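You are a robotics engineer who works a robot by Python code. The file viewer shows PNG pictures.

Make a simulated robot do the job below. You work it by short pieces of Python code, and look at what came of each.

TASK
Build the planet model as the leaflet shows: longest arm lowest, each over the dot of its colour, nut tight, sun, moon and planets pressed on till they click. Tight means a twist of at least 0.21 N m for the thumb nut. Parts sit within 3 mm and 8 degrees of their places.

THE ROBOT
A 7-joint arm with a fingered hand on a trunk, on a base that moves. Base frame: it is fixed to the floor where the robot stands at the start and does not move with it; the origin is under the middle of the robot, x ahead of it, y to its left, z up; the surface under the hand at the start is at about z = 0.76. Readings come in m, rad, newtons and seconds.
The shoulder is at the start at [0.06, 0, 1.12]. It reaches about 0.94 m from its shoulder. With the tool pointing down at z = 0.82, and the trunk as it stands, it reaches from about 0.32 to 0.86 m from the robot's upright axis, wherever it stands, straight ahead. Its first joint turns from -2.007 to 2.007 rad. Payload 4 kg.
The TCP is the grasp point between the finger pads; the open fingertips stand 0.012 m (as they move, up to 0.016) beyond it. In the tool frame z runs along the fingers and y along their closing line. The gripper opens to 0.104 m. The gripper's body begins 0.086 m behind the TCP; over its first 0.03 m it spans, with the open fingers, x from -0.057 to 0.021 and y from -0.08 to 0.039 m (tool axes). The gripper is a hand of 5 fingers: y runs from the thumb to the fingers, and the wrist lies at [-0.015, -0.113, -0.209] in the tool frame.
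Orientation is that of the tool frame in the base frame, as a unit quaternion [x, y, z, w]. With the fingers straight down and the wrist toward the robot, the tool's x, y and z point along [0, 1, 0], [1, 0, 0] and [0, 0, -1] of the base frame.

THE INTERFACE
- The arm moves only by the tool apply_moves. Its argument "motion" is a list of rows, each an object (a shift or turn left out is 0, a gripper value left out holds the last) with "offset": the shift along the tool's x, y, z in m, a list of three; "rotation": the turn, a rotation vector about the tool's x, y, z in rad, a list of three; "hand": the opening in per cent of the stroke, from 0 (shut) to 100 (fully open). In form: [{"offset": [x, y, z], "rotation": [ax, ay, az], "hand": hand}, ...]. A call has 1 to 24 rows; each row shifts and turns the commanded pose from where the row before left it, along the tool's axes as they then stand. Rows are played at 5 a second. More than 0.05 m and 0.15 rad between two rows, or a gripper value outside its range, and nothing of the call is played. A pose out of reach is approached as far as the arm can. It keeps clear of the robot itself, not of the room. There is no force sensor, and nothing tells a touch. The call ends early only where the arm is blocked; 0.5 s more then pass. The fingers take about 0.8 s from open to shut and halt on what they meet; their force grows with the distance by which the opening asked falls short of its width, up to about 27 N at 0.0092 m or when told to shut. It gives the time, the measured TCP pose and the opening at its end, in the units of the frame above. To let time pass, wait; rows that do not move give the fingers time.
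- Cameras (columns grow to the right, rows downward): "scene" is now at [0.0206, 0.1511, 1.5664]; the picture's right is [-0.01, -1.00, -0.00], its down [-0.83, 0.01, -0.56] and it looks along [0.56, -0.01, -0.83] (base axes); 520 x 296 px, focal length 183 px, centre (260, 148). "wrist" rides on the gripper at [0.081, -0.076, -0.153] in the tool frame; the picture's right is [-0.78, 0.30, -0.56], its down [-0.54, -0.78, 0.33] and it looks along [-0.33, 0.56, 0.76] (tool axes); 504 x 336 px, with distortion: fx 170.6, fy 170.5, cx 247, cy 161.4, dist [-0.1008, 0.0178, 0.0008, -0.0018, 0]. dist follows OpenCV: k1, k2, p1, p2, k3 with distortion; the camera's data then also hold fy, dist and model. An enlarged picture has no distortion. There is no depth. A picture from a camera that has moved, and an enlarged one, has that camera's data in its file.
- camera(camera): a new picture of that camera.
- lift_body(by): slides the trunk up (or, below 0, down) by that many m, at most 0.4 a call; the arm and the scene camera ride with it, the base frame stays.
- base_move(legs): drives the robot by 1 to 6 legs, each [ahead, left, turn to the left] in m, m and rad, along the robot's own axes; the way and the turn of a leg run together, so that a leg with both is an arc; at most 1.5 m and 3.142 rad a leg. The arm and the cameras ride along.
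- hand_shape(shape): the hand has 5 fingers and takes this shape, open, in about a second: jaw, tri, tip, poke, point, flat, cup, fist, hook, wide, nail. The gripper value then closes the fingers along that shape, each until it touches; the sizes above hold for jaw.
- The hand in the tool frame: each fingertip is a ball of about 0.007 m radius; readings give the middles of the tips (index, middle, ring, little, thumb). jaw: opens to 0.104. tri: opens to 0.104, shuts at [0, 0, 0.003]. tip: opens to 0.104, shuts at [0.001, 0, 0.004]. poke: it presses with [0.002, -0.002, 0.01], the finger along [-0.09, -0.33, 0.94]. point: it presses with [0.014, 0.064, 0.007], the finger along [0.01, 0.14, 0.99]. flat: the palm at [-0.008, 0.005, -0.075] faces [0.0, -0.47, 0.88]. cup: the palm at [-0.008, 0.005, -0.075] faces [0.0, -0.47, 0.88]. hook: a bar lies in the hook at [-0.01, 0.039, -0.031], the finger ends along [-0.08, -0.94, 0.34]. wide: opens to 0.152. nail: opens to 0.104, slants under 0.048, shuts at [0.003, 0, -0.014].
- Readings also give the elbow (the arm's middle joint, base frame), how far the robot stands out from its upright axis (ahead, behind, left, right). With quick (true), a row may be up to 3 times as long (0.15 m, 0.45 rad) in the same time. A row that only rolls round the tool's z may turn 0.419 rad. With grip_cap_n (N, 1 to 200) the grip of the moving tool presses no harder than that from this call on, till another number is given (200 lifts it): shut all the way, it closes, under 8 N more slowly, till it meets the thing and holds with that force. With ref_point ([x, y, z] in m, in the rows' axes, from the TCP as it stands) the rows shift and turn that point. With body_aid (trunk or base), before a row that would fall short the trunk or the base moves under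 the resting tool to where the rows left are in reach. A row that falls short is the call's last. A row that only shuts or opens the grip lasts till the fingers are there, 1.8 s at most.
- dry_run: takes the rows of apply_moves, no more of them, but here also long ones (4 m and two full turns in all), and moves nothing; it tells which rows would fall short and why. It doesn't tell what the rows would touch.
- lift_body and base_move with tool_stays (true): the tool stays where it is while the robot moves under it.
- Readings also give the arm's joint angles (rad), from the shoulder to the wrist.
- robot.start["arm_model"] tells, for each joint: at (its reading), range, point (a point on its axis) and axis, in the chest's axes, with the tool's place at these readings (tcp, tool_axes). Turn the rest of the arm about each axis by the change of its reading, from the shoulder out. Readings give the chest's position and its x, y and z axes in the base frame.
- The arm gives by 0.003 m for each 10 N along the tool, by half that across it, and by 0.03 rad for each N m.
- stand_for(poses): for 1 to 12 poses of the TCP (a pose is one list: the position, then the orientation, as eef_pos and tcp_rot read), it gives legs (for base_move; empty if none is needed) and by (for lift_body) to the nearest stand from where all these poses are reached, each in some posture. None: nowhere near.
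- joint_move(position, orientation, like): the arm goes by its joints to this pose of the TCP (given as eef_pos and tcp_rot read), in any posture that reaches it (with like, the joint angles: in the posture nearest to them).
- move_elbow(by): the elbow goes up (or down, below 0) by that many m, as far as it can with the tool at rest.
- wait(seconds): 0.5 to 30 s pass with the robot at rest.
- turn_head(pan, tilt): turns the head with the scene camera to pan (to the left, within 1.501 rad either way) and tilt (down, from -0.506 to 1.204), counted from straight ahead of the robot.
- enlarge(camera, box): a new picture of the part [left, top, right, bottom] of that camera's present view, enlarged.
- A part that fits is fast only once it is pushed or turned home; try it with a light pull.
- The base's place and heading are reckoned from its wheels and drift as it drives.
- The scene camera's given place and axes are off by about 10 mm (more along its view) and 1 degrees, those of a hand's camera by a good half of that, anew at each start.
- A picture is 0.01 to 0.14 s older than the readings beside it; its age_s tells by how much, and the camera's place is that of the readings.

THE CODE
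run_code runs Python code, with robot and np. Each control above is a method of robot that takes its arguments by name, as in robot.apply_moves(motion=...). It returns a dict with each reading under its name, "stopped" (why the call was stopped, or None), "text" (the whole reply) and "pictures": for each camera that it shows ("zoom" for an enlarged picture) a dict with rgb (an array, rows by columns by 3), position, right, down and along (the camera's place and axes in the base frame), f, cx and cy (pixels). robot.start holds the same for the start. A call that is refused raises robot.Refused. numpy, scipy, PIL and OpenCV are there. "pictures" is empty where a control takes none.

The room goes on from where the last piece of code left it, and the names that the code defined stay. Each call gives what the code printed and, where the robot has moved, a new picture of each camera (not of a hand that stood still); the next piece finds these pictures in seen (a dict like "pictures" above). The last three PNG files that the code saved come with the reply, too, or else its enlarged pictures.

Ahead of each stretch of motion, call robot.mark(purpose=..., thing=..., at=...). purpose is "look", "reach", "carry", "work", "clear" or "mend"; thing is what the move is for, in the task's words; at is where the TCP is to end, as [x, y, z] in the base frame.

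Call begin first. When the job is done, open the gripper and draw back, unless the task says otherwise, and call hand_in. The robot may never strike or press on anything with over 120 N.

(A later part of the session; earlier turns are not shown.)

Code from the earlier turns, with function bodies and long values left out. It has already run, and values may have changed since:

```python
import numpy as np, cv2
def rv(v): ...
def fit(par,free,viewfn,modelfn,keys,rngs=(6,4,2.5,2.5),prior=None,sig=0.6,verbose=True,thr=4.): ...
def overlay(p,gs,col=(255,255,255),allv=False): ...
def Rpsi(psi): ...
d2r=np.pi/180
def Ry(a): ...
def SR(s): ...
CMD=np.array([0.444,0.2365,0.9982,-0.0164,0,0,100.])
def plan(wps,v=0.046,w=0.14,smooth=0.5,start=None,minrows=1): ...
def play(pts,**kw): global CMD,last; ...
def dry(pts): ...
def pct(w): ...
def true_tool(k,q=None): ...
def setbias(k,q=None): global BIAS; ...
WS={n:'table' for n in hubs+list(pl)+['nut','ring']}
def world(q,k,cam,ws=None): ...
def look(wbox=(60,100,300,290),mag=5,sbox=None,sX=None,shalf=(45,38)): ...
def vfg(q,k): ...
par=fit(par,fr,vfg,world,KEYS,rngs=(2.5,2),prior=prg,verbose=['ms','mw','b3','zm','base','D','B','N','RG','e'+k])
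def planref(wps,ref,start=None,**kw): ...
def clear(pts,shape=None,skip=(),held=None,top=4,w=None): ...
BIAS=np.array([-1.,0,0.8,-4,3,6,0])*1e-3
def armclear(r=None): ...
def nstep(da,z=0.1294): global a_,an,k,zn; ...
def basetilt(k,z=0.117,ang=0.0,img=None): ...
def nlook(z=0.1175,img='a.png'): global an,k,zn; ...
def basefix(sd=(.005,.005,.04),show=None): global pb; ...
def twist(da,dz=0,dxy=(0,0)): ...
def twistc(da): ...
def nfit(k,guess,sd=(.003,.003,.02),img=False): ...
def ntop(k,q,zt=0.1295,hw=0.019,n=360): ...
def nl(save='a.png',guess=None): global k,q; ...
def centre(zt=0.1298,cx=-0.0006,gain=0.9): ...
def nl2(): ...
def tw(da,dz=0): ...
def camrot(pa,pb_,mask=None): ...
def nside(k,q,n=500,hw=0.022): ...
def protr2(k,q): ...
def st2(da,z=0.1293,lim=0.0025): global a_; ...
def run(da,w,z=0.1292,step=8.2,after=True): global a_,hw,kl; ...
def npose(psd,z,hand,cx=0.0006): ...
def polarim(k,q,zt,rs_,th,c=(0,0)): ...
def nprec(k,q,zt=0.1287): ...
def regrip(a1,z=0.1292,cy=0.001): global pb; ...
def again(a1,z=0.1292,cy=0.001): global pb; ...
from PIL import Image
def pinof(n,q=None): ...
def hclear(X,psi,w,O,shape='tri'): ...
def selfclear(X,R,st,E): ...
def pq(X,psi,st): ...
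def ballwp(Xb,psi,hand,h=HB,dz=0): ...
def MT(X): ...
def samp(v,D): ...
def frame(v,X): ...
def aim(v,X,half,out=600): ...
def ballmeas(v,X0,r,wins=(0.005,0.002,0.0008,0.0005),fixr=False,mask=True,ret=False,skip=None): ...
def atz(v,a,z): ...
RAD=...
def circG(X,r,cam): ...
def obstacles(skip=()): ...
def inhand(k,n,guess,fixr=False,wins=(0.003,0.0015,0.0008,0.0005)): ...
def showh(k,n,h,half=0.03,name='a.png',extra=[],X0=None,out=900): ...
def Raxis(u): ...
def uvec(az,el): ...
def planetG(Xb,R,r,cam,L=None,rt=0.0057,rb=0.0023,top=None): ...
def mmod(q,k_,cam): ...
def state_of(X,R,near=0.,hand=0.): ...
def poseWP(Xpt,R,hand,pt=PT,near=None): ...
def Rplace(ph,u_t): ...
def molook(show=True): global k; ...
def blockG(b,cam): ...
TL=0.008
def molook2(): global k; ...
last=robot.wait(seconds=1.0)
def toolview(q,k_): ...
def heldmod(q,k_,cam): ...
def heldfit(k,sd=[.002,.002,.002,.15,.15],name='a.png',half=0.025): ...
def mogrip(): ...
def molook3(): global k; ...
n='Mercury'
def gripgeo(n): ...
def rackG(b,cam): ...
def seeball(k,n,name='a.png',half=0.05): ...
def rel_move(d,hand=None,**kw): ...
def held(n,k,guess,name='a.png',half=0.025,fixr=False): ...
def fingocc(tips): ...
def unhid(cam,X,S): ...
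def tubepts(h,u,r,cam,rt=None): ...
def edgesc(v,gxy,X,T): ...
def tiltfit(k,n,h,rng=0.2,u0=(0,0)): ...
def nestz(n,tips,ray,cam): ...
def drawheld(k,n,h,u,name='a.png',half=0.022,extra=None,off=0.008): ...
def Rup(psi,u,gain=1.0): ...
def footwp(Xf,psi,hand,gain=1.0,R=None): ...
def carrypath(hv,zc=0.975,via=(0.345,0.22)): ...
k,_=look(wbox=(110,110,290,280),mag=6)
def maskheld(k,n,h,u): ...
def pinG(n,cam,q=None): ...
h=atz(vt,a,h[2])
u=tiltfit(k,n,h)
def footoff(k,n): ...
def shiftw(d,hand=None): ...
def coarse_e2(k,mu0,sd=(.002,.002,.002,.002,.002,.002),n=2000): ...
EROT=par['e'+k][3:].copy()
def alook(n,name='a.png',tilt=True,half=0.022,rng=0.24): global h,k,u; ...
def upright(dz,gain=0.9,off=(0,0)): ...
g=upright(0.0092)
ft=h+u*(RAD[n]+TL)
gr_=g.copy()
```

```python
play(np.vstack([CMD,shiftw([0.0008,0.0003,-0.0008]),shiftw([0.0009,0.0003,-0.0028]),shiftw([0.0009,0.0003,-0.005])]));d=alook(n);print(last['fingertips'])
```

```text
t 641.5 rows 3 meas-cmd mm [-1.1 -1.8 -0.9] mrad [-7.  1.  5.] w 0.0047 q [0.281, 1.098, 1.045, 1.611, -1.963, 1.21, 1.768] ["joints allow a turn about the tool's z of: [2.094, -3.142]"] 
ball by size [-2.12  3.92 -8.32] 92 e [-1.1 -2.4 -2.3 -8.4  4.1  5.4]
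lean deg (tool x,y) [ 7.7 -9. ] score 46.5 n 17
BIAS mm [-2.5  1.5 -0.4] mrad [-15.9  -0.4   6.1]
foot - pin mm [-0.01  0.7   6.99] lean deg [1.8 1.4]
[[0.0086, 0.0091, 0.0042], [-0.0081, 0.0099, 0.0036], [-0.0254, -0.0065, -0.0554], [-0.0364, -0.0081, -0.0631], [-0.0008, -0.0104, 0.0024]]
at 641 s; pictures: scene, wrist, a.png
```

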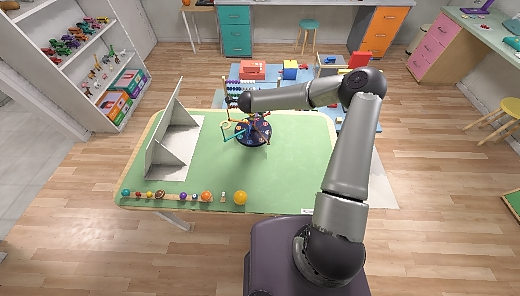

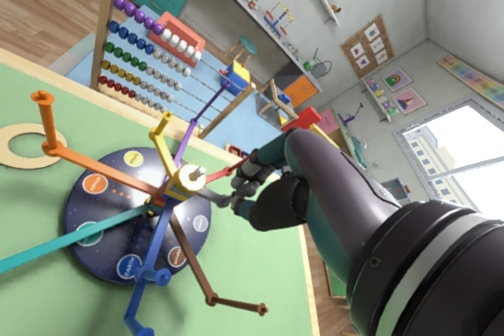

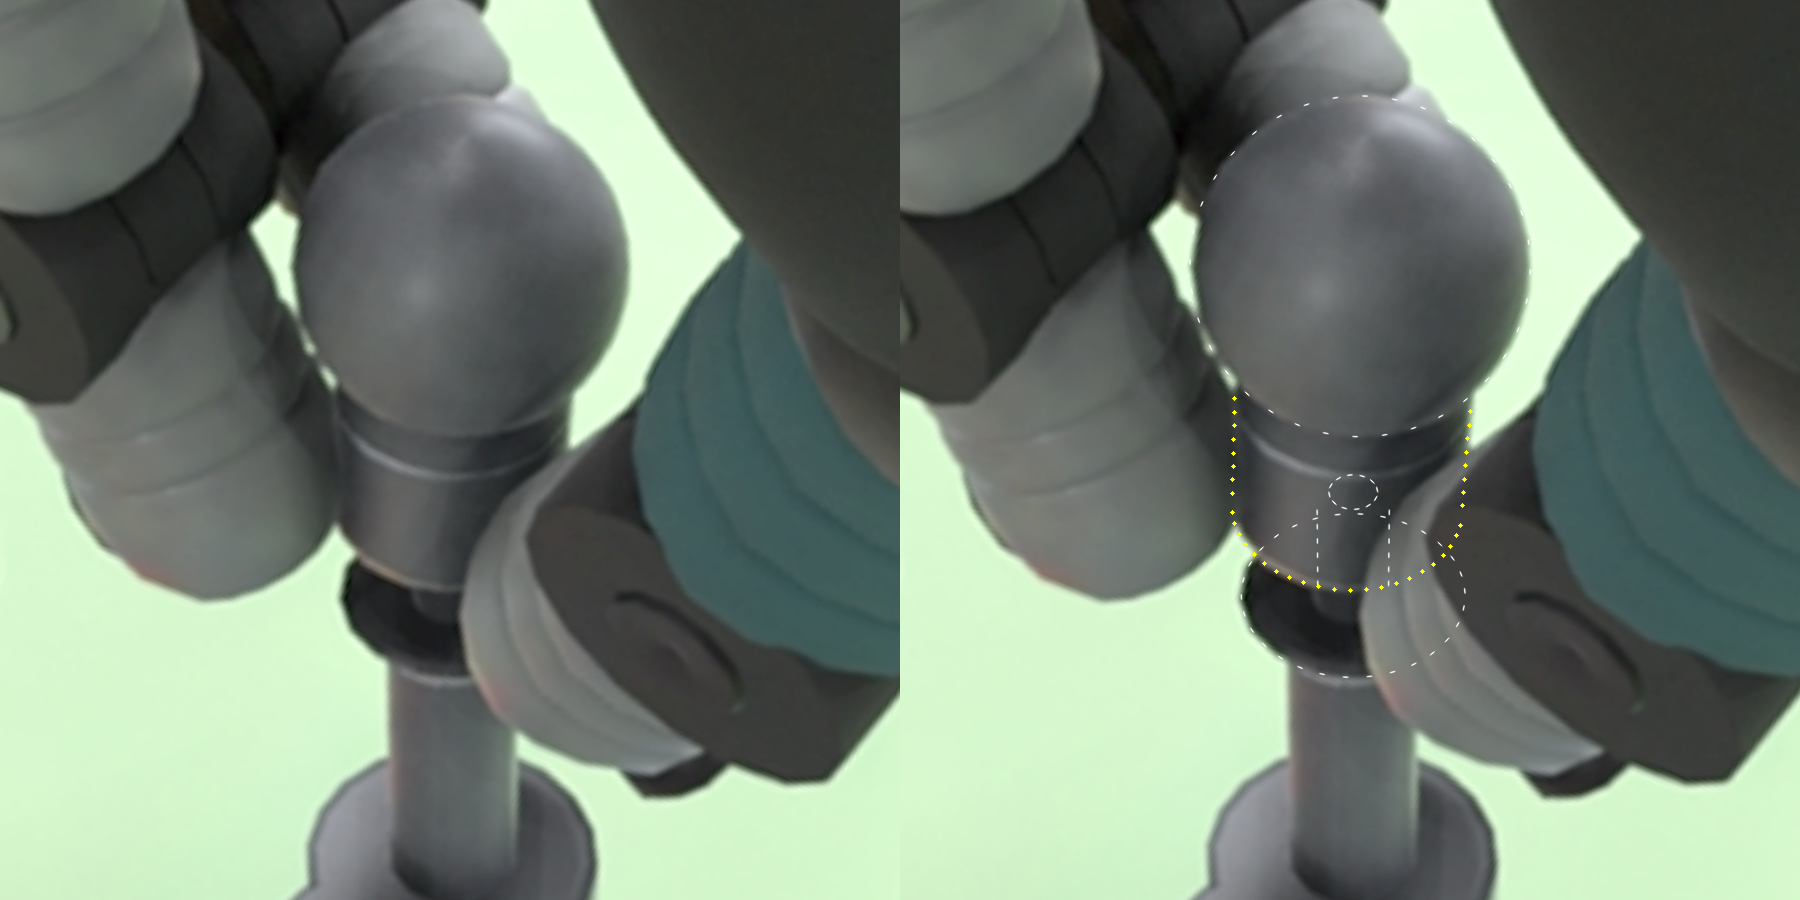

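```python
play(np.vstack([CMD,shiftw([0.0,-0.0009,0.0]),shiftw([0.0,-0.0009,0.0]),shiftw([0.0001,-0.0009,-0.0012])]));d=alook(n);print(last['fingertips'])
```

```text
t 642.4 rows 3 meas-cmd mm [-0.3 -0.4 -0.7] mrad [-7.  1.  5.] w 0.0044 q [0.281, 1.101, 1.042, 1.611, -1.967, 1.208, 1.772] ["joints allow a turn about the tool's z of: [2.094, -3.316]"] 
ball by size [-2.22  3.68 -8.18] 89 e [-2.8 -2.  -1.4 -8.9  3.6  4.5]
lean deg (tool x,y) [ 9.9 -8.6] score 48.7 n 17
BIAS mm [-2.5  2.1 -0.9] mrad [-15.9  -0.3   6. ]
foot - pin mm [0.1  0.92 5.1 ] lean deg [3.  3.3]
[[0.0086, 0.0091, 0.0042], [-0.009, 0.0097, 0.0043], [-0.0254, -0.0065, -0.0554], [-0.0364, -0.0081, -0.0631], [-0.0008, -0.0104, 0.0024]]
at 642 s; pictures: scene, wrist, a.png
```

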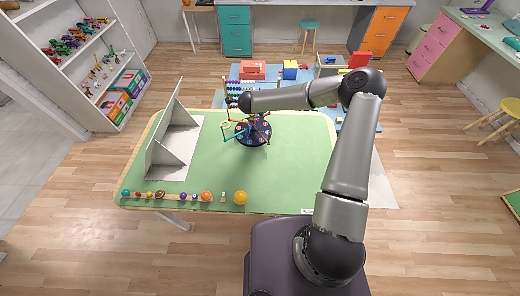

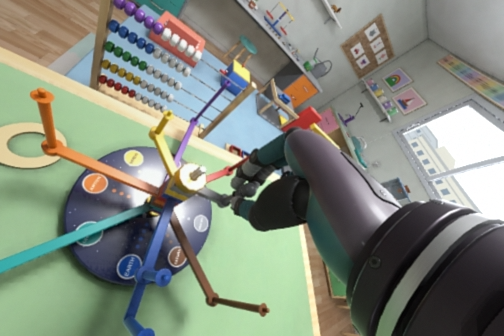

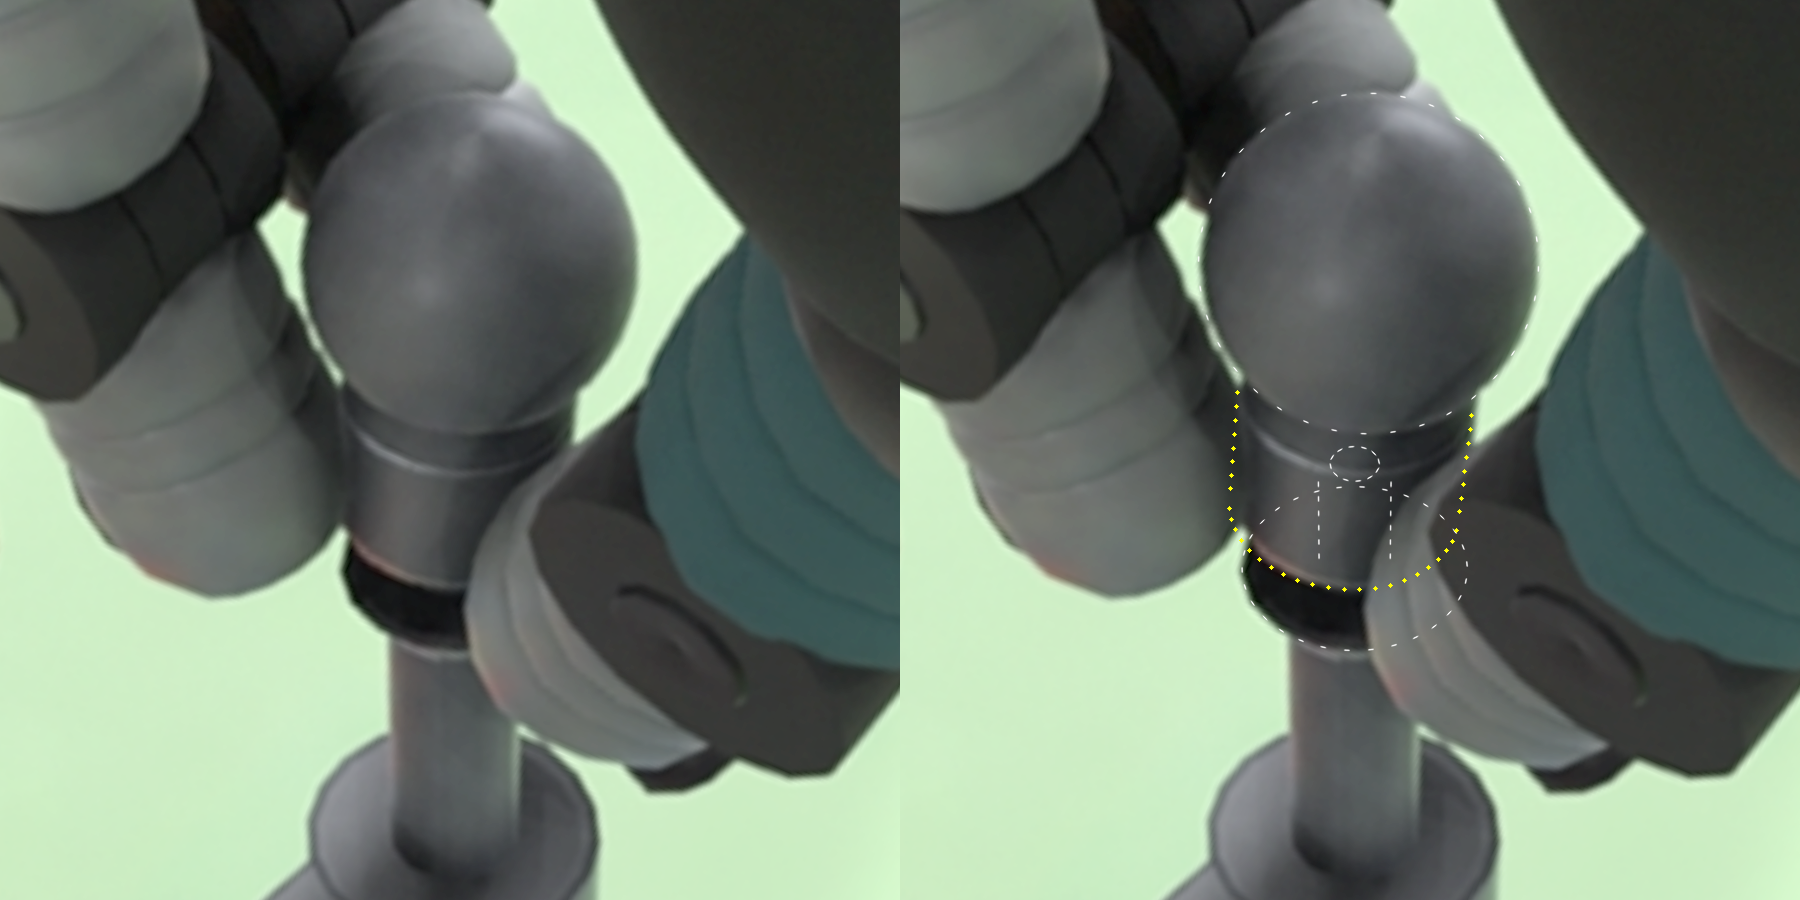

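```python
robot.mark(purpose='work',thing='Mercury',at=[float(x) for x in CMD[:3]-[0,0,0.005]])
play(np.vstack([CMD,shiftw([0.0,0,-0.0022]),shiftw([0.0,0,-0.0045])]));d=alook(n,rng=0.2);print(last['fingertips'])
def ballpos(k,n,guess=None):
    "the ball's middle against its place on the pin, from the ray and from the size"
    v=vfg(par,k);X0=pinof(n)+[0,0,RAD[n]+TL];a,d,ni=ballmeas(v,X0 if guess is None else guess,RAD[n],wins=(0.004,0.0012,0.0006,0.0005),mask=False)
    w=v['position']-X0;t=-(w[:2]@a[:2])/(a[:2]@a[:2]);Xa=v['position']+a*t
    print('ball on axis: high by %.2f mm, beside %.2f mm'%((Xa[2]-X0[2])*1e3,np.linalg.norm((Xa-X0)[:2])*1e3),'| by size',np.round((v['position']+a*d-X0)*1e3,2),ni);return Xa-X0
ballpos(k,n);
```

```text
t 643.8 rows 2 meas-cmd mm [-1.6 -0.7 -2. ] mrad [-7.  1.  5.] w 0.0044 q [0.279, 1.107, 1.035, 1.614, -1.974, 1.206, 1.782] ["joints allow a turn about the tool's z of: [2.094, -3.316]"] 
ball by size [-1.15  4.17 -9.83] 85 e [-2.2 -2.6 -1.5 -8.3  1.7  6.2]
lean deg (tool x,y) [ 10.4 -12.9] score 63.5 n 27
BIAS mm [-3.2  1.8 -0.7] mrad [-15.4   0.7   6. ]
foot - pin mm [-1.03  2.3   2.42] lean deg [-1.   5.4]
[[0.0086, 0.0091, 0.0042], [-0.009, 0.0097, 0.0043], [-0.0254, -0.0065, -0.0554], [-0.0364, -0.0081, -0.0631], [-0.001, -0.0107, 0.0028]]
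ball on axis: high by 1.41 mm, beside 0.21 mm | by size [-0.73  0.94  2.46] 86
at 644 s; pictures: scene, wrist, a.png
```

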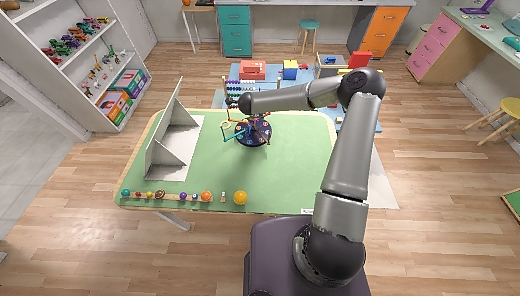

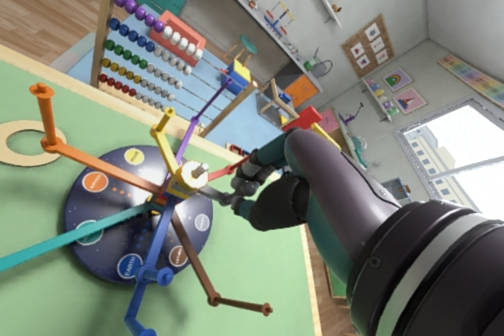

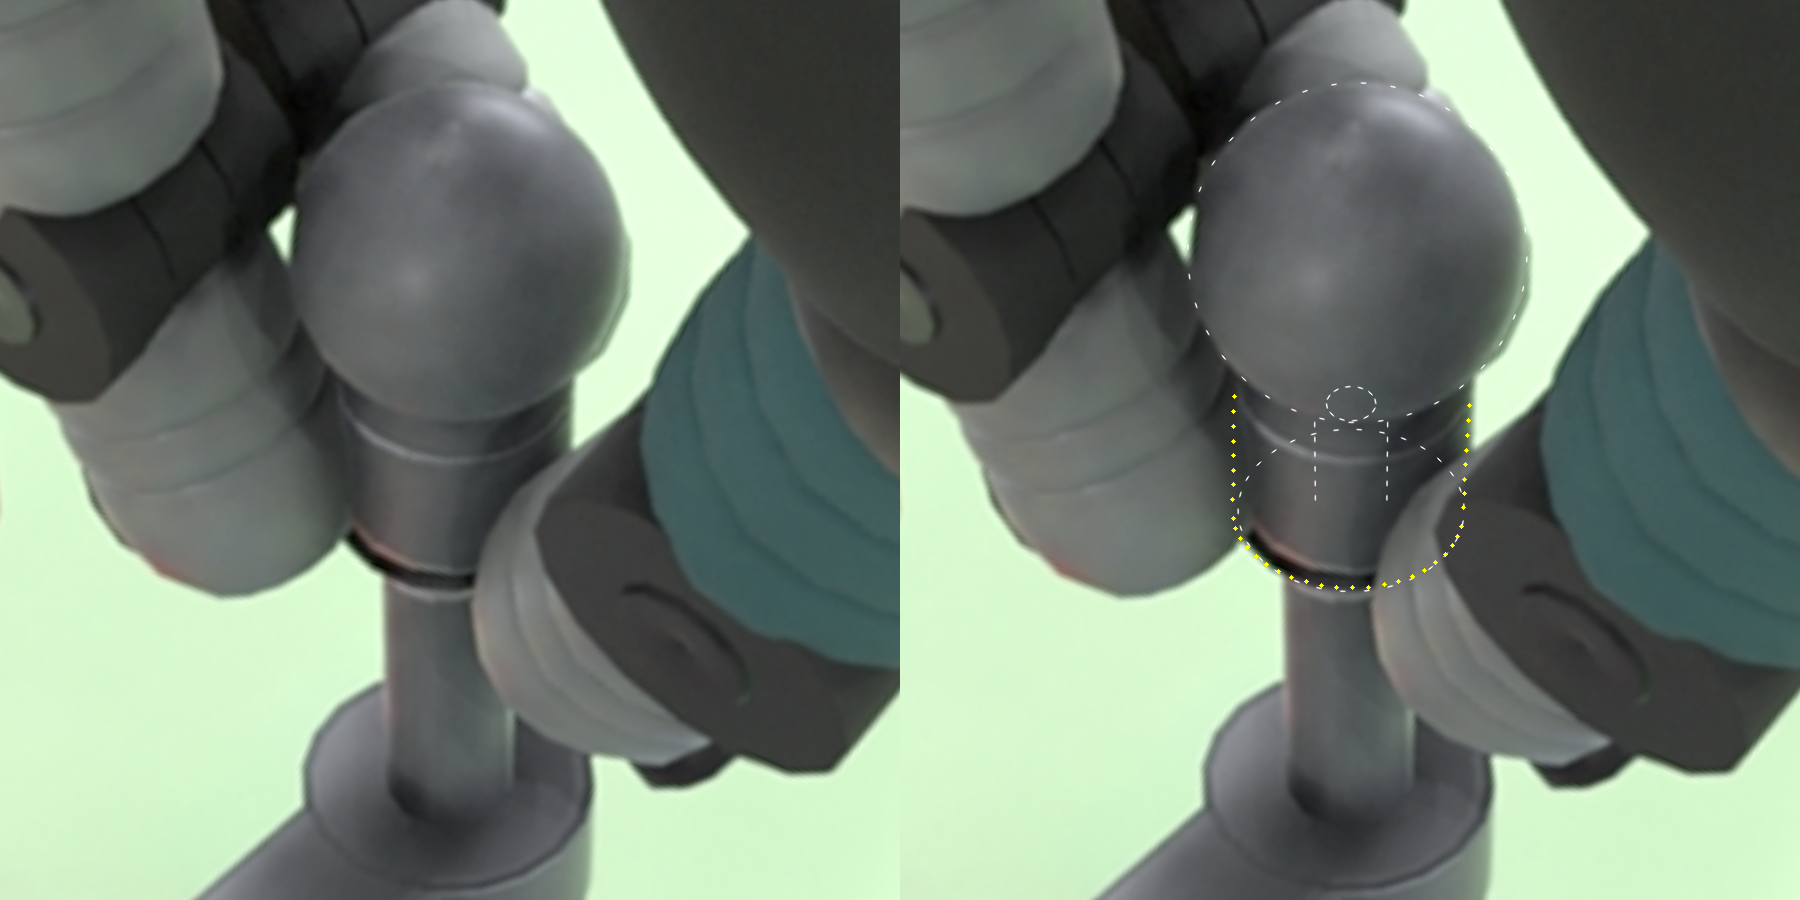

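```python
WS[n]='on';par[n][:3]=pinof(n)+[0,0,RAD[n]+TL]
Xb=pinof(n)+[0,0,RAD[n]+TL+0.0013];ps=CMD[3]+BIAS[3]
o=CMD.copy();o[6]=pct(0.022)
top=ballwp(Xb,ps,pct(0.022),h=[0.0003,0.001,0.019]);m=(o+top)/2;m[6]=o[6];c_=top.copy();c_[6]=pct(0.001)
pts=np.vstack([CMD,o,plan([top],start=o,v=0.012,w=0.1,smooth=0.25)[1:],c_]);print(len(pts));clear(pts[:-1],skip=('grey',),top=3)
robot.mark(purpose='work',thing='Mercury',at=[float(x) for x in Xb+[0,0,0.011]])
play(pts);print(last['fingertips'])
def plook(n,name='a.png',half=0.022,box=(130,120,290,270)):
    global k
    k,_=look(wbox=box,mag=6)
    par['e'+k]=np.r_[0,0,0,EROT];e0=par['e'+k].copy();par['e'+k]=coarse_e2(k,e0)
    par.update(fit(par,{'e'+k:0.02},vfg,world,[k],rngs=(4,3,2),verbose=False,prior=lambda q:(q['e'+k]-e0)/np.array([.002]*3+[.003]*3),thr=3))
    setbias(k);X,R=true_tool(k);X0=pinof(n)+[0,0,RAD[n]+TL];print('seated ball in tool',np.round(R.T@(X0-X)*1e3,1))
    c=aim(vfg(par,k),pinof(n)+[0,0,0.008+RAD[n]/2],half,900);c['rgb']=np.clip((c['rgb']/255)**0.75*255*1.15,0,255).astype(np.uint8)
    Image.fromarray(np.hstack([c['rgb'],overlay(c,pinG(n,c['position'])+[circG(X0,RAD[n],c['position'])],allv=True)])).save(name);return R.T@(X0-X)
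t_=plook(n)
```

```text
6
clear (4 rows): index-Mercury -3mm@0.0; thumb-Mercury 3mm@0.0; curl-Mercury 25mm@0.0
t 647.3 rows 5 meas-cmd mm [ 0.3 -1.8 -1. ] mrad [-10.   3.   3.] w 0.0 q [0.389, 1.096, 1.162, 1.541, -1.751, 1.131, 1.578] ["joints allow a turn about the tool's z of: [1.745, -2.793]"] 
[[0.0094, 0.0035, 0.0041], [-0.0086, 0.0042, 0.0032], [-0.0254, -0.0073, -0.0577], [-0.036, -0.0079, -0.0648], [0.0001, -0.005, 0.0032]]
BIAS mm [-1.3  0.4 -0.9] mrad [-17.9   1.7   2.3]
seated ball in tool [ 0.9 -1.3 20.1]
at 647 s; pictures: scene, wrist, a.png
```

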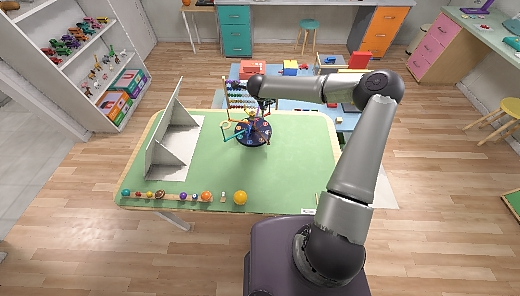

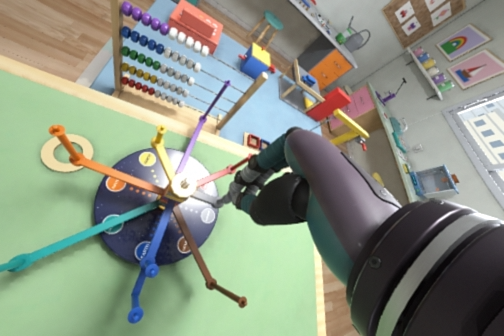

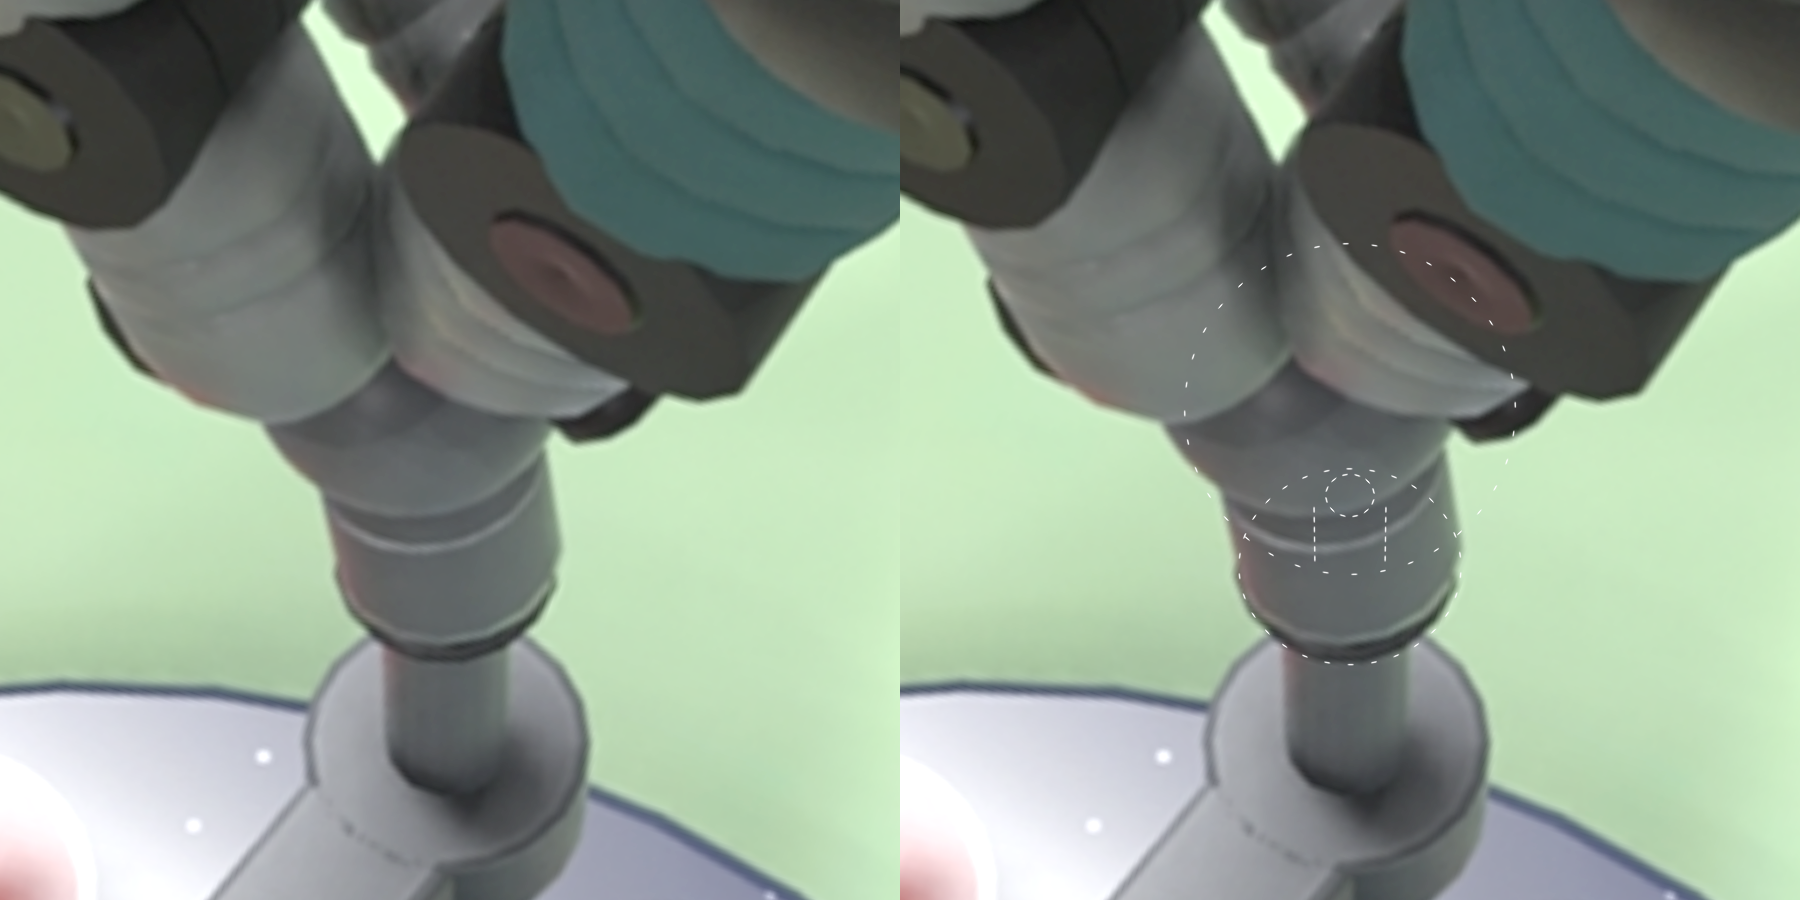

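```python
s1=rel_move([0.0005,-0.0028,0.0]);s2=rel_move([0.0005,-0.0028,0.002]);s3=rel_move([0.0005,-0.0028,0.004])
play(np.vstack([CMD,s1,s2,s3]));print(last['fingertips']);t_=plook(n)
```

```text
t 648.2 rows 3 meas-cmd mm [ 0.3 -0.8  0.4] mrad [-5.  3. -0.] w 0.0 q [0.387, 1.096, 1.159, 1.552, -1.758, 1.127, 1.592] ["joints allow a turn about the tool's z of: [1.745, -2.793]"] 
[[0.0094, 0.0035, 0.0041], [-0.0086, 0.0042, 0.0032], [-0.0236, -0.0067, -0.0608], [-0.0357, -0.007, -0.067], [-0.0002, -0.006, 0.0029]]
BIAS mm [-1.4  1.2  1.3] mrad [-16.4   2.1  -0.6]
seated ball in tool [-0.2  1.8 18.3]
at 648 s; pictures: scene, wrist, a.png
```

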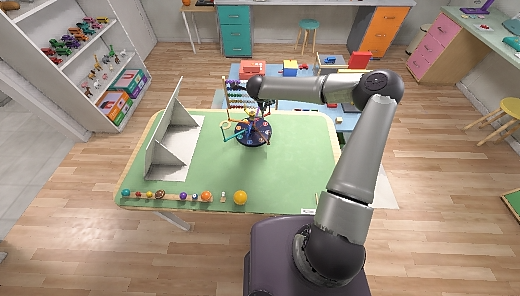

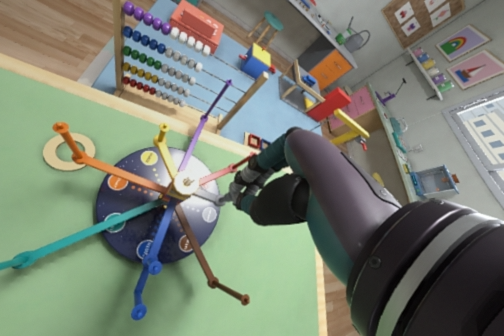

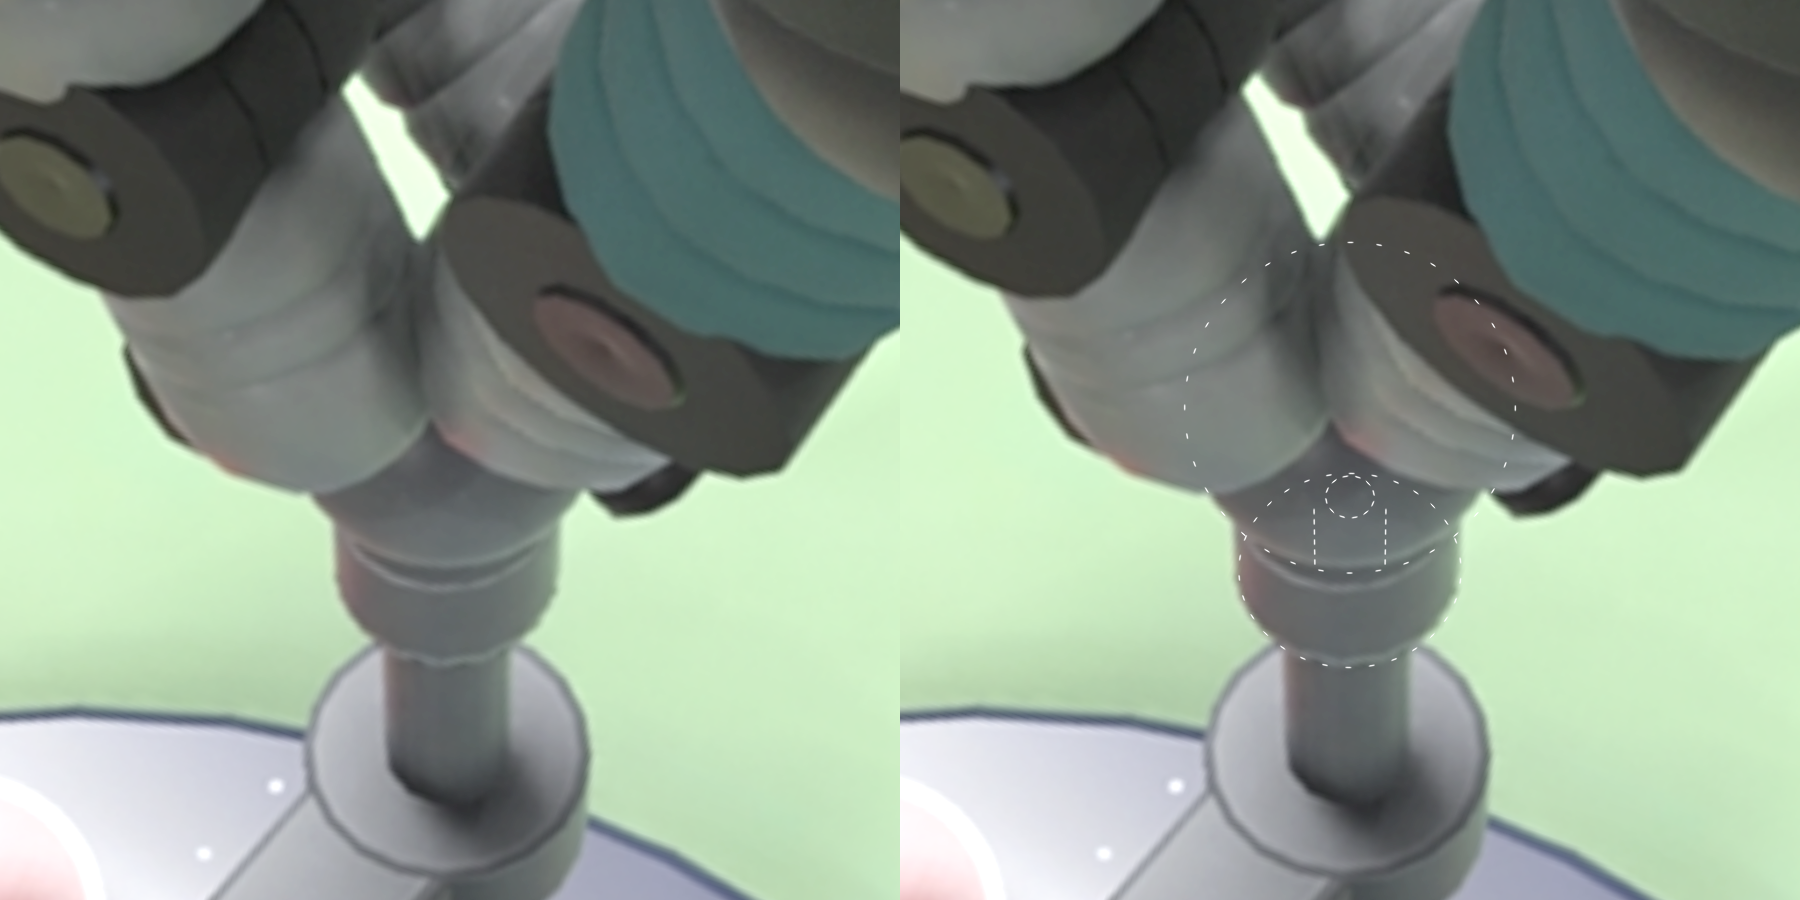

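```python
def weq(n,depth=0.0):
    "opening at which the three tips touch the ball at that depth off its middle; ball's y in the tool frame"
    d=np.sqrt((RAD[n]+0.007)**2-depth**2);f=np.sqrt(d*d-0.0088**2);return np.hypot(d+f,0.0088)-0.014,(d-f)/2-0.0002
def pull(n,depth=0.005,rise=0.012,inter=0.0025):
    w,yb=weq(n);X0=pinof(n)+[0,0,RAD[n]+TL];ps=CMD[3]+BIAS[3];op=pct(w+0.011)
    o=CMD.copy();o[2]+=0.003;o[6]=op;BIAS[2]=BZ
    lo=ballwp(X0,ps,op,h=[0.0003,yb,0.0035-depth]);m=(o+lo)/2;c_=lo.copy();c_[6]=pct(w-inter);up=c_.copy();up[2]+=rise
    play(np.vstack([CMD,o,m,lo,c_]),grip_cap_n=1.5);print(np.array(last['fingertips'])[[0,1,4]].tolist())
    play(np.vstack([CMD,np.linspace(c_,up,4)[1:]]));print(np.array(last['fingertips'])[[0,1,4]].tolist())
print(weq(n));BZ=-0.0006
pull(n);t_=plook(n);ballpos(k,n);
```

```text
(np.float64(0.014410494541695828), np.float64(0.001233370145519936))
t 650.2 rows 4 meas-cmd mm [-0.7 -3.5 -0.7] mrad [-10.   3.   5.] w 0.0132 q [0.384, 1.131, 1.143, 1.552, -1.785, 1.121, 1.606] ["joints allow a turn about the tool's z of: [1.745, -2.793]"] 
[[0.0083, 0.0127, 0.0043], [-0.0087, 0.0126, 0.0046], [0.0007, -0.0147, 0.0025]]
t 651.4 rows 3 meas-cmd mm [ 0.1 -0.9 -2.7] mrad [-10.   3.   5.] w 0.0138 q [0.384, 1.114, 1.154, 1.545, -1.761, 1.129, 1.587] ["joints allow a turn about the tool's z of: [1.745, -2.793]"] 
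[[0.0083, 0.0127, 0.0043], [-0.0087, 0.0126, 0.0046], [0.0005, -0.014, 0.0034]]
BIAS mm [-1.6  0.9 -1.3] mrad [-16.8   2.6   4.5]
seated ball in tool [0.7 1.3 9.8]
ball on axis: high by 0.37 mm, beside 0.17 mm | by size [0.08 0.22 0.64] 91
at 651 s; pictures: scene, wrist, a.png
```

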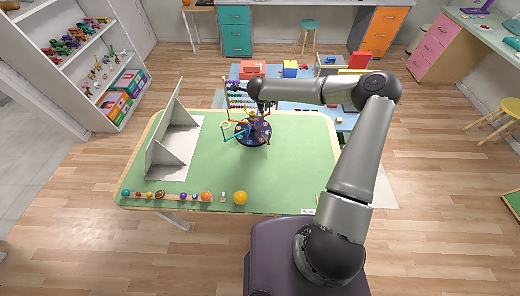

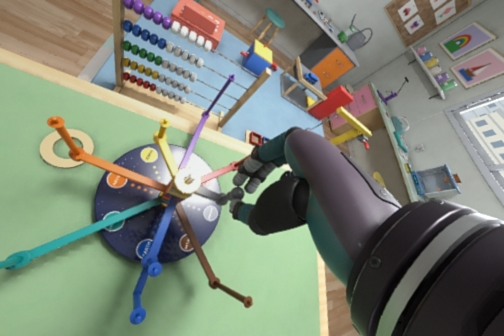

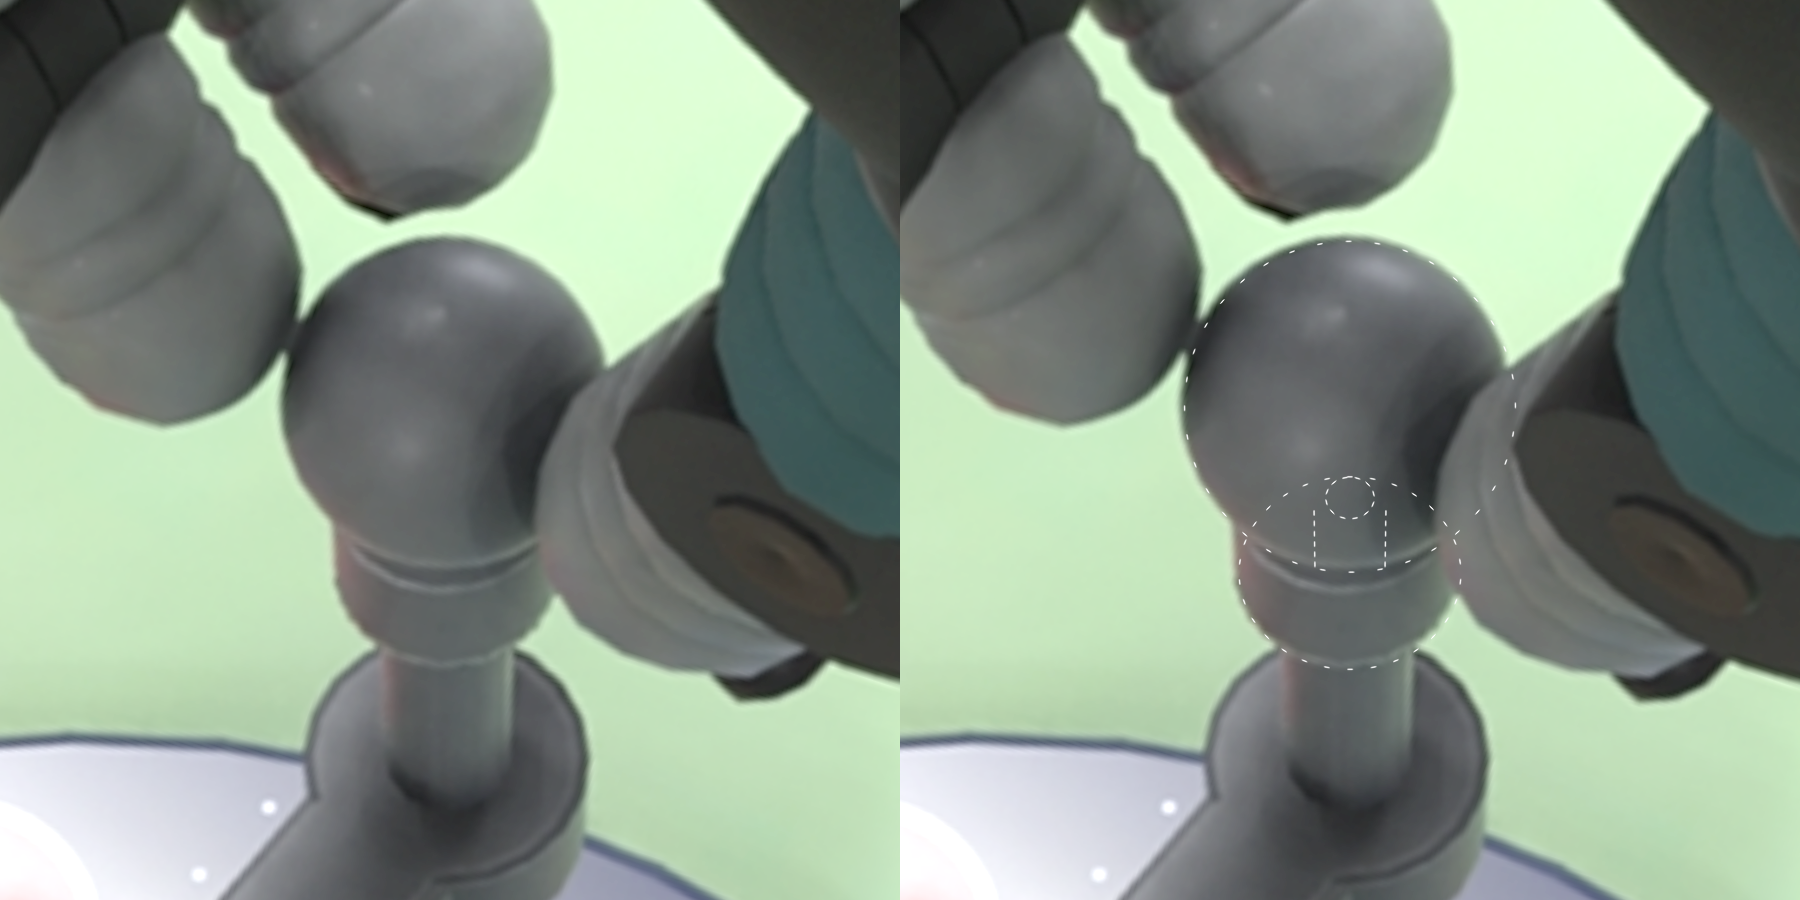

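```python
def pull(n,depth=0.004,rise=0.012,inter=0.0055,up0=0.003):
    w,yb=weq(n);X0=pinof(n)+[0,0,RAD[n]+TL];ps=CMD[3]+BIAS[3];op=pct(w+0.010)
    o=CMD.copy();o[2]+=up0;o[6]=op;BIAS[2]=BZ
    lo=ballwp(X0,ps,op,h=[0.0003,yb,0.0035-depth]);m=(o+lo)/2;c_=lo.copy();c_[6]=pct(w-inter);up=c_.copy();up[2]+=rise
    play(np.vstack([CMD,o,m,lo,c_,c_]) if up0 else np.vstack([CMD,m,lo,c_,c_]),grip_cap_n=2);print(np.array(last['fingertips'])[[0,1,4]].tolist())
    play(np.vstack([CMD,np.linspace(c_,up,4)[1:]]));print(np.array(last['fingertips'])[[0,1,4]].tolist())
pull(n,up0=0);t_=plook(n);ballpos(k,n);
```

```text
t 653.6 rows 4 meas-cmd mm [ 0.8 -0.5 -1.5] mrad [-7.  1.  3.] w 0.0123 q [0.375, 1.124, 1.133, 1.548, -1.785, 1.115, 1.614] ["joints allow a turn about the tool's z of: [1.745, -2.793]"] 
[[0.0091, 0.0137, 0.0045], [-0.0089, 0.0093, 0.0025], [0.0001, -0.0126, 0.004]]
t 654.6 rows 3 meas-cmd mm [ 1.7 -0.6 -1. ] mrad [-7.  4.  3.] w 0.0123 q [0.386, 1.115, 1.159, 1.545, -1.772, 1.133, 1.592] ["joints allow a turn about the tool's z of: [1.745, -2.793]"] 
[[0.0091, 0.0137, 0.0045], [-0.0089, 0.0093, 0.0025], [0.0001, -0.0126, 0.004]]
BIAS mm [-0.7  0.9 -0.2] mrad [-16.8   2.4   2. ]
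seated ball in tool [-0.1  0.4 11.9]
ball on axis: high by 0.46 mm, beside 0.22 mm | by size [0.18 0.15 0.57] 85
at 655 s; pictures: scene, wrist, a.png
```

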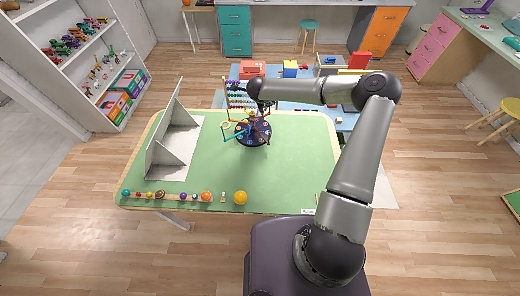

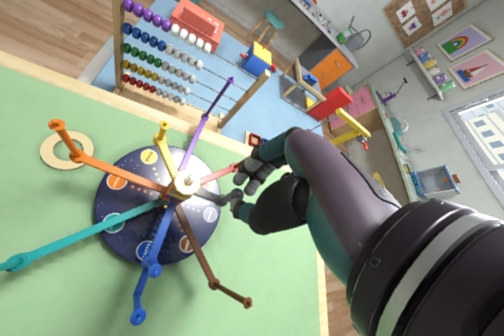

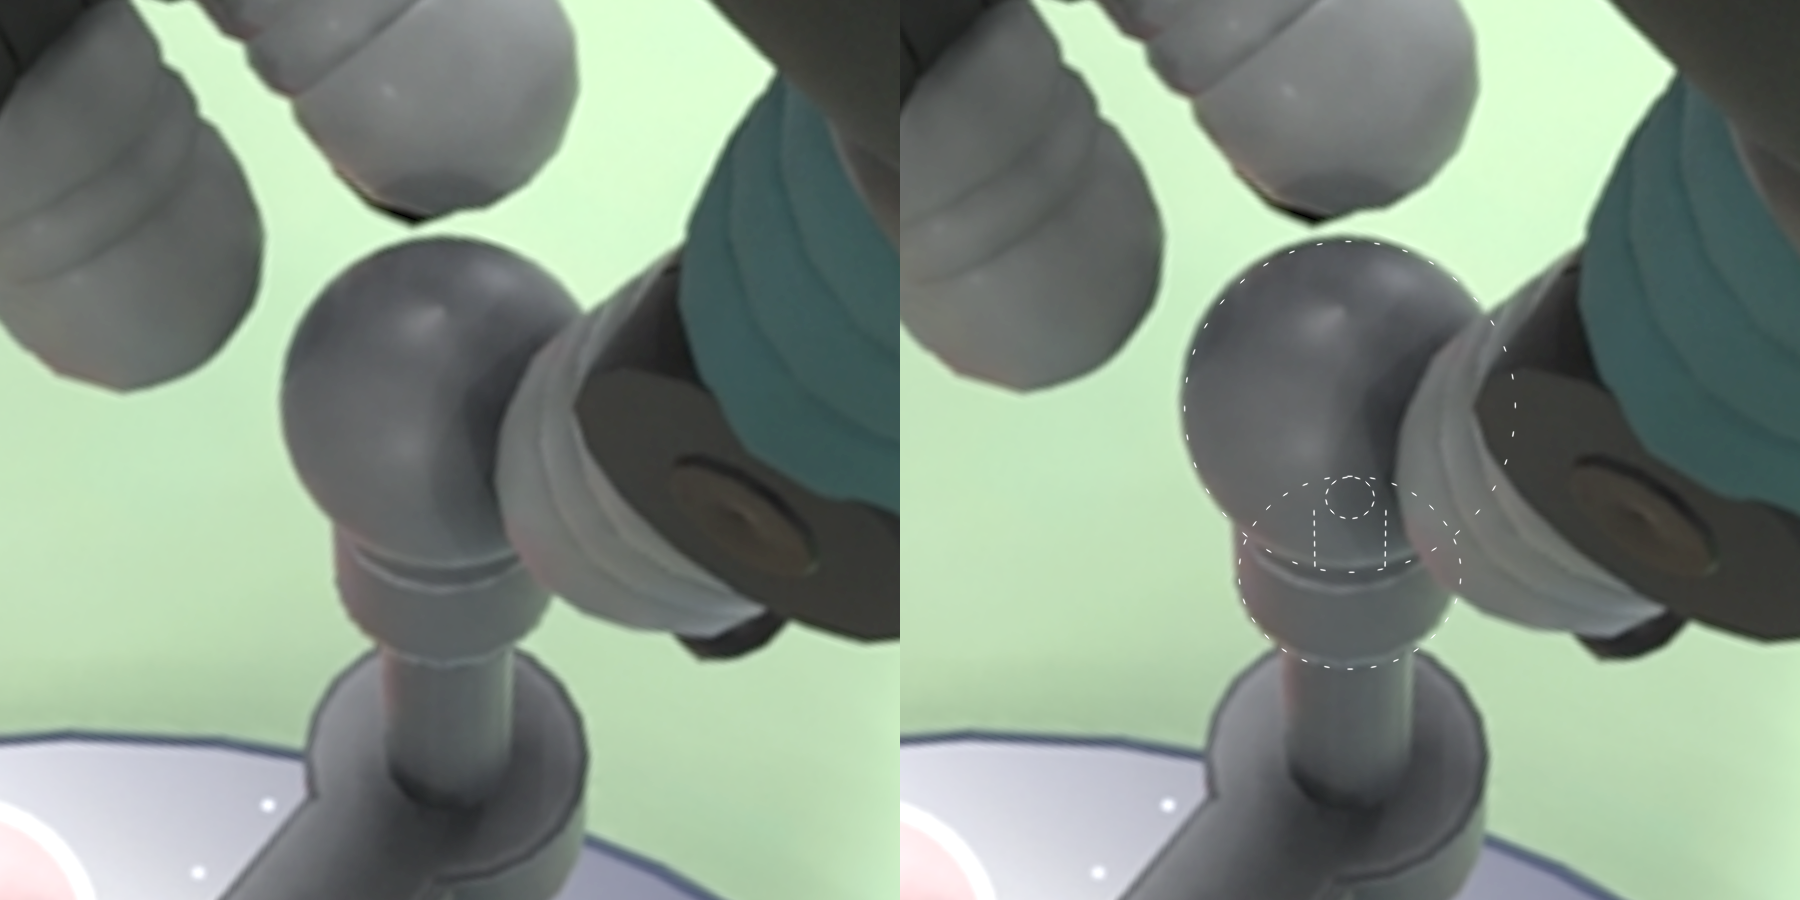

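```python
RAD.update(Mercury=0.00797,Earth=0.01198,Neptune=0.01505,moon=0.00699)
def headings(n,ps_=range(-45,76,15),hz=0.0005):
    w,yb=weq(n);O=np.vstack([v_ for k_,v_ in obstacles(skip=(n,)).items()])
    print(n,'pick ',[(p,int(1e3*hclear(par[n][:3]-Rpsi(p*d2r)@[0,yb,hz],p*d2r,w+0.014,O))) for p in ps_])
    O2=O[np.linalg.norm(O[:,:2]-pinof(n)[:2],axis=1)>0.002];X0=pinof(n)+[0,0,RAD[n]+TL]
    print(n,'place',[(p,int(1e3*hclear(X0-Rpsi(p*d2r)@[0,yb,-0.001],p*d2r,w+0.012,O2))) for p in ps_])
for n_ in ['Venus','Earth','Mars']: headings(n_)
```

```text
Venus pick  [(-45, 0), (-30, 5), (-15, 4), (0, 3), (15, 7), (30, 9), (45, 0), (60, -8), (75, -14)]
Venus place [(-45, 42), (-30, 44), (-15, 38), (0, 33), (15, 28), (30, 26), (45, 28), (60, 32), (75, 37)]
Earth pick  [(-45, -1), (-30, 2), (-15, 0), (0, 0), (15, 4), (30, 9), (45, 0), (60, -8), (75, -15)]
Earth place [(-45, 9), (-30, 5), (-15, 2), (0, 4), (15, 9), (30, 14), (45, 20), (60, 25), (75, 24)]
Mars pick  [(-45, 10), (-30, 16), (-15, 19), (0, 18), (15, 15), (30, 8), (45, 1), (60, -2), (75, -2)]
Mars place [(-45, 30), (-30, 28), (-15, 31), (0, 36), (15, 43), (30, 52), (45, 59), (60, 57), (75, 51)]
at 655 s; pictures: none, as the robot has not moved
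```

```python
HZ=0.0005
def reachpath(n,ps,dz=None):
    w,yb=weq(n);op=pct(w+0.016);BIAS[:]=[0.001,0.001,0,-0.005,0,0,0]
    hv=ballwp(par[n],ps,op,h=[0.0003,yb,HZ],dz=dz or max(0.026,RAD[n]+0.014))
    a=CMD.copy();a[2]=max(CMD[2]+0.02,0.985);a[6]=max(op,CMD[6]+8)
    b=hv.copy();b[:3]=[0.35,min(0.23,hv[1]),0.955];c_=hv.copy();c_[2]=max(0.885,hv[2]+0.035);c_[0]-=0.012 if hv[1]>0.36 else 0
    m=(a+b)/2;m[2]=a[2];w_=[a,m,b]+([np.r_[0.305,0.34,0.91,hv[3:]]] if hv[1]>0.42 else [])+[c_,hv]
    return plan(w_,smooth=0.55)
n='Venus';ps=25*d2r;pts=reachpath(n,ps);print(len(pts));clear(pts,top=5);dry(pts)
```

```text
20
clear (19 rows): thumb-Mercury -2mm@0.0; index-Mercury 2mm@0.0; thumb-grey 11mm@0.0; index-grey 13mm@0.0; index-Venus 16mm@19.0
dry: every row is in reach
fingertips at the last pose, as now bent (base frame): [[0.334, 0.498, 0.817], [0.338, 0.48, 0.818], [0.33, 0.459, 0.88], [0.334, 0.447, 0.886], [0.313, 0.479, 0.818]]
at 655 s; pictures: scene, wrist
```

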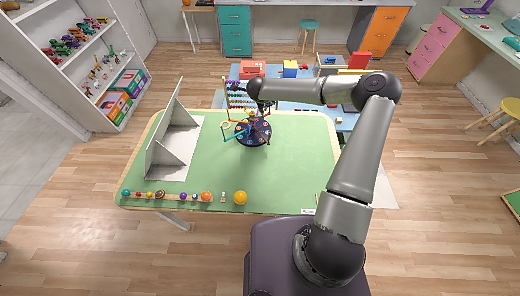

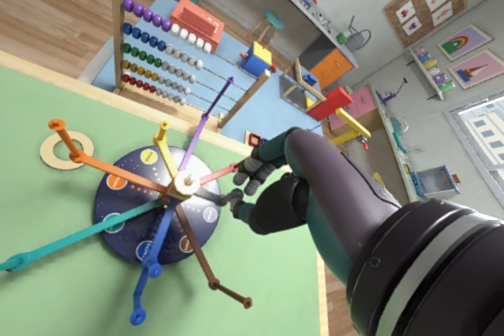

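```python
robot.mark(purpose='reach',thing='Venus',at=[float(x) for x in par[n][:3]])
play(pts);armclear();print(last['fingertips'])
k,_=look(wbox=(100,60,290,290),mag=6);v=vfg(par,k);X,R=true_tool(k)
for n_ in ['Venus','Mars','Uranus']:
    a,d,ni=ballmeas(v,par[n_][:3],RAD[n_]);Xh=atz(v,a,par[n_][2]);print(n_,ni,np.round(Xh,4),'r at that height %.2f'%(RAD[n_]*np.linalg.norm(Xh-v['position'])/d*1e3))
Xs,Xh=seeball(k,n,half=0.08)
```

```text
t 659.0 rows 19 meas-cmd mm [ 0.4 -0.1 -3.1] mrad [-9.  0. -0.] w 0.0368 q [-0.805, 1.445, 1.068, 1.168, -1.939, 1.168, 1.717] ["joints allow a turn about the tool's z of: [1.047, -2.269]"] 
arm clear leaflet 100 mm swivel right 61 deg
[[0.0088, 0.0262, 0.0041], [-0.009, 0.026, 0.0041], [-0.025, -0.0077, -0.0558], [-0.0358, -0.0076, -0.0621], [-0.0002, -0.0268, 0.0033]]
Venus 112 [0.3259 0.4835 0.7936] r at that height 11.41
Mars 93 [0.3295 0.5339 0.7916] r at that height 9.48
Uranus 98 [0.3335 0.5843 0.7981] r at that height 15.93
Venus 112 by size [0.3267 0.4832 0.7922] by height [0.3259 0.4835 0.7936] in tool [-1.1  6.  26. ] [-0.5  5.4 24.6]
at 659 s; pictures: scene, wrist, a.png
```

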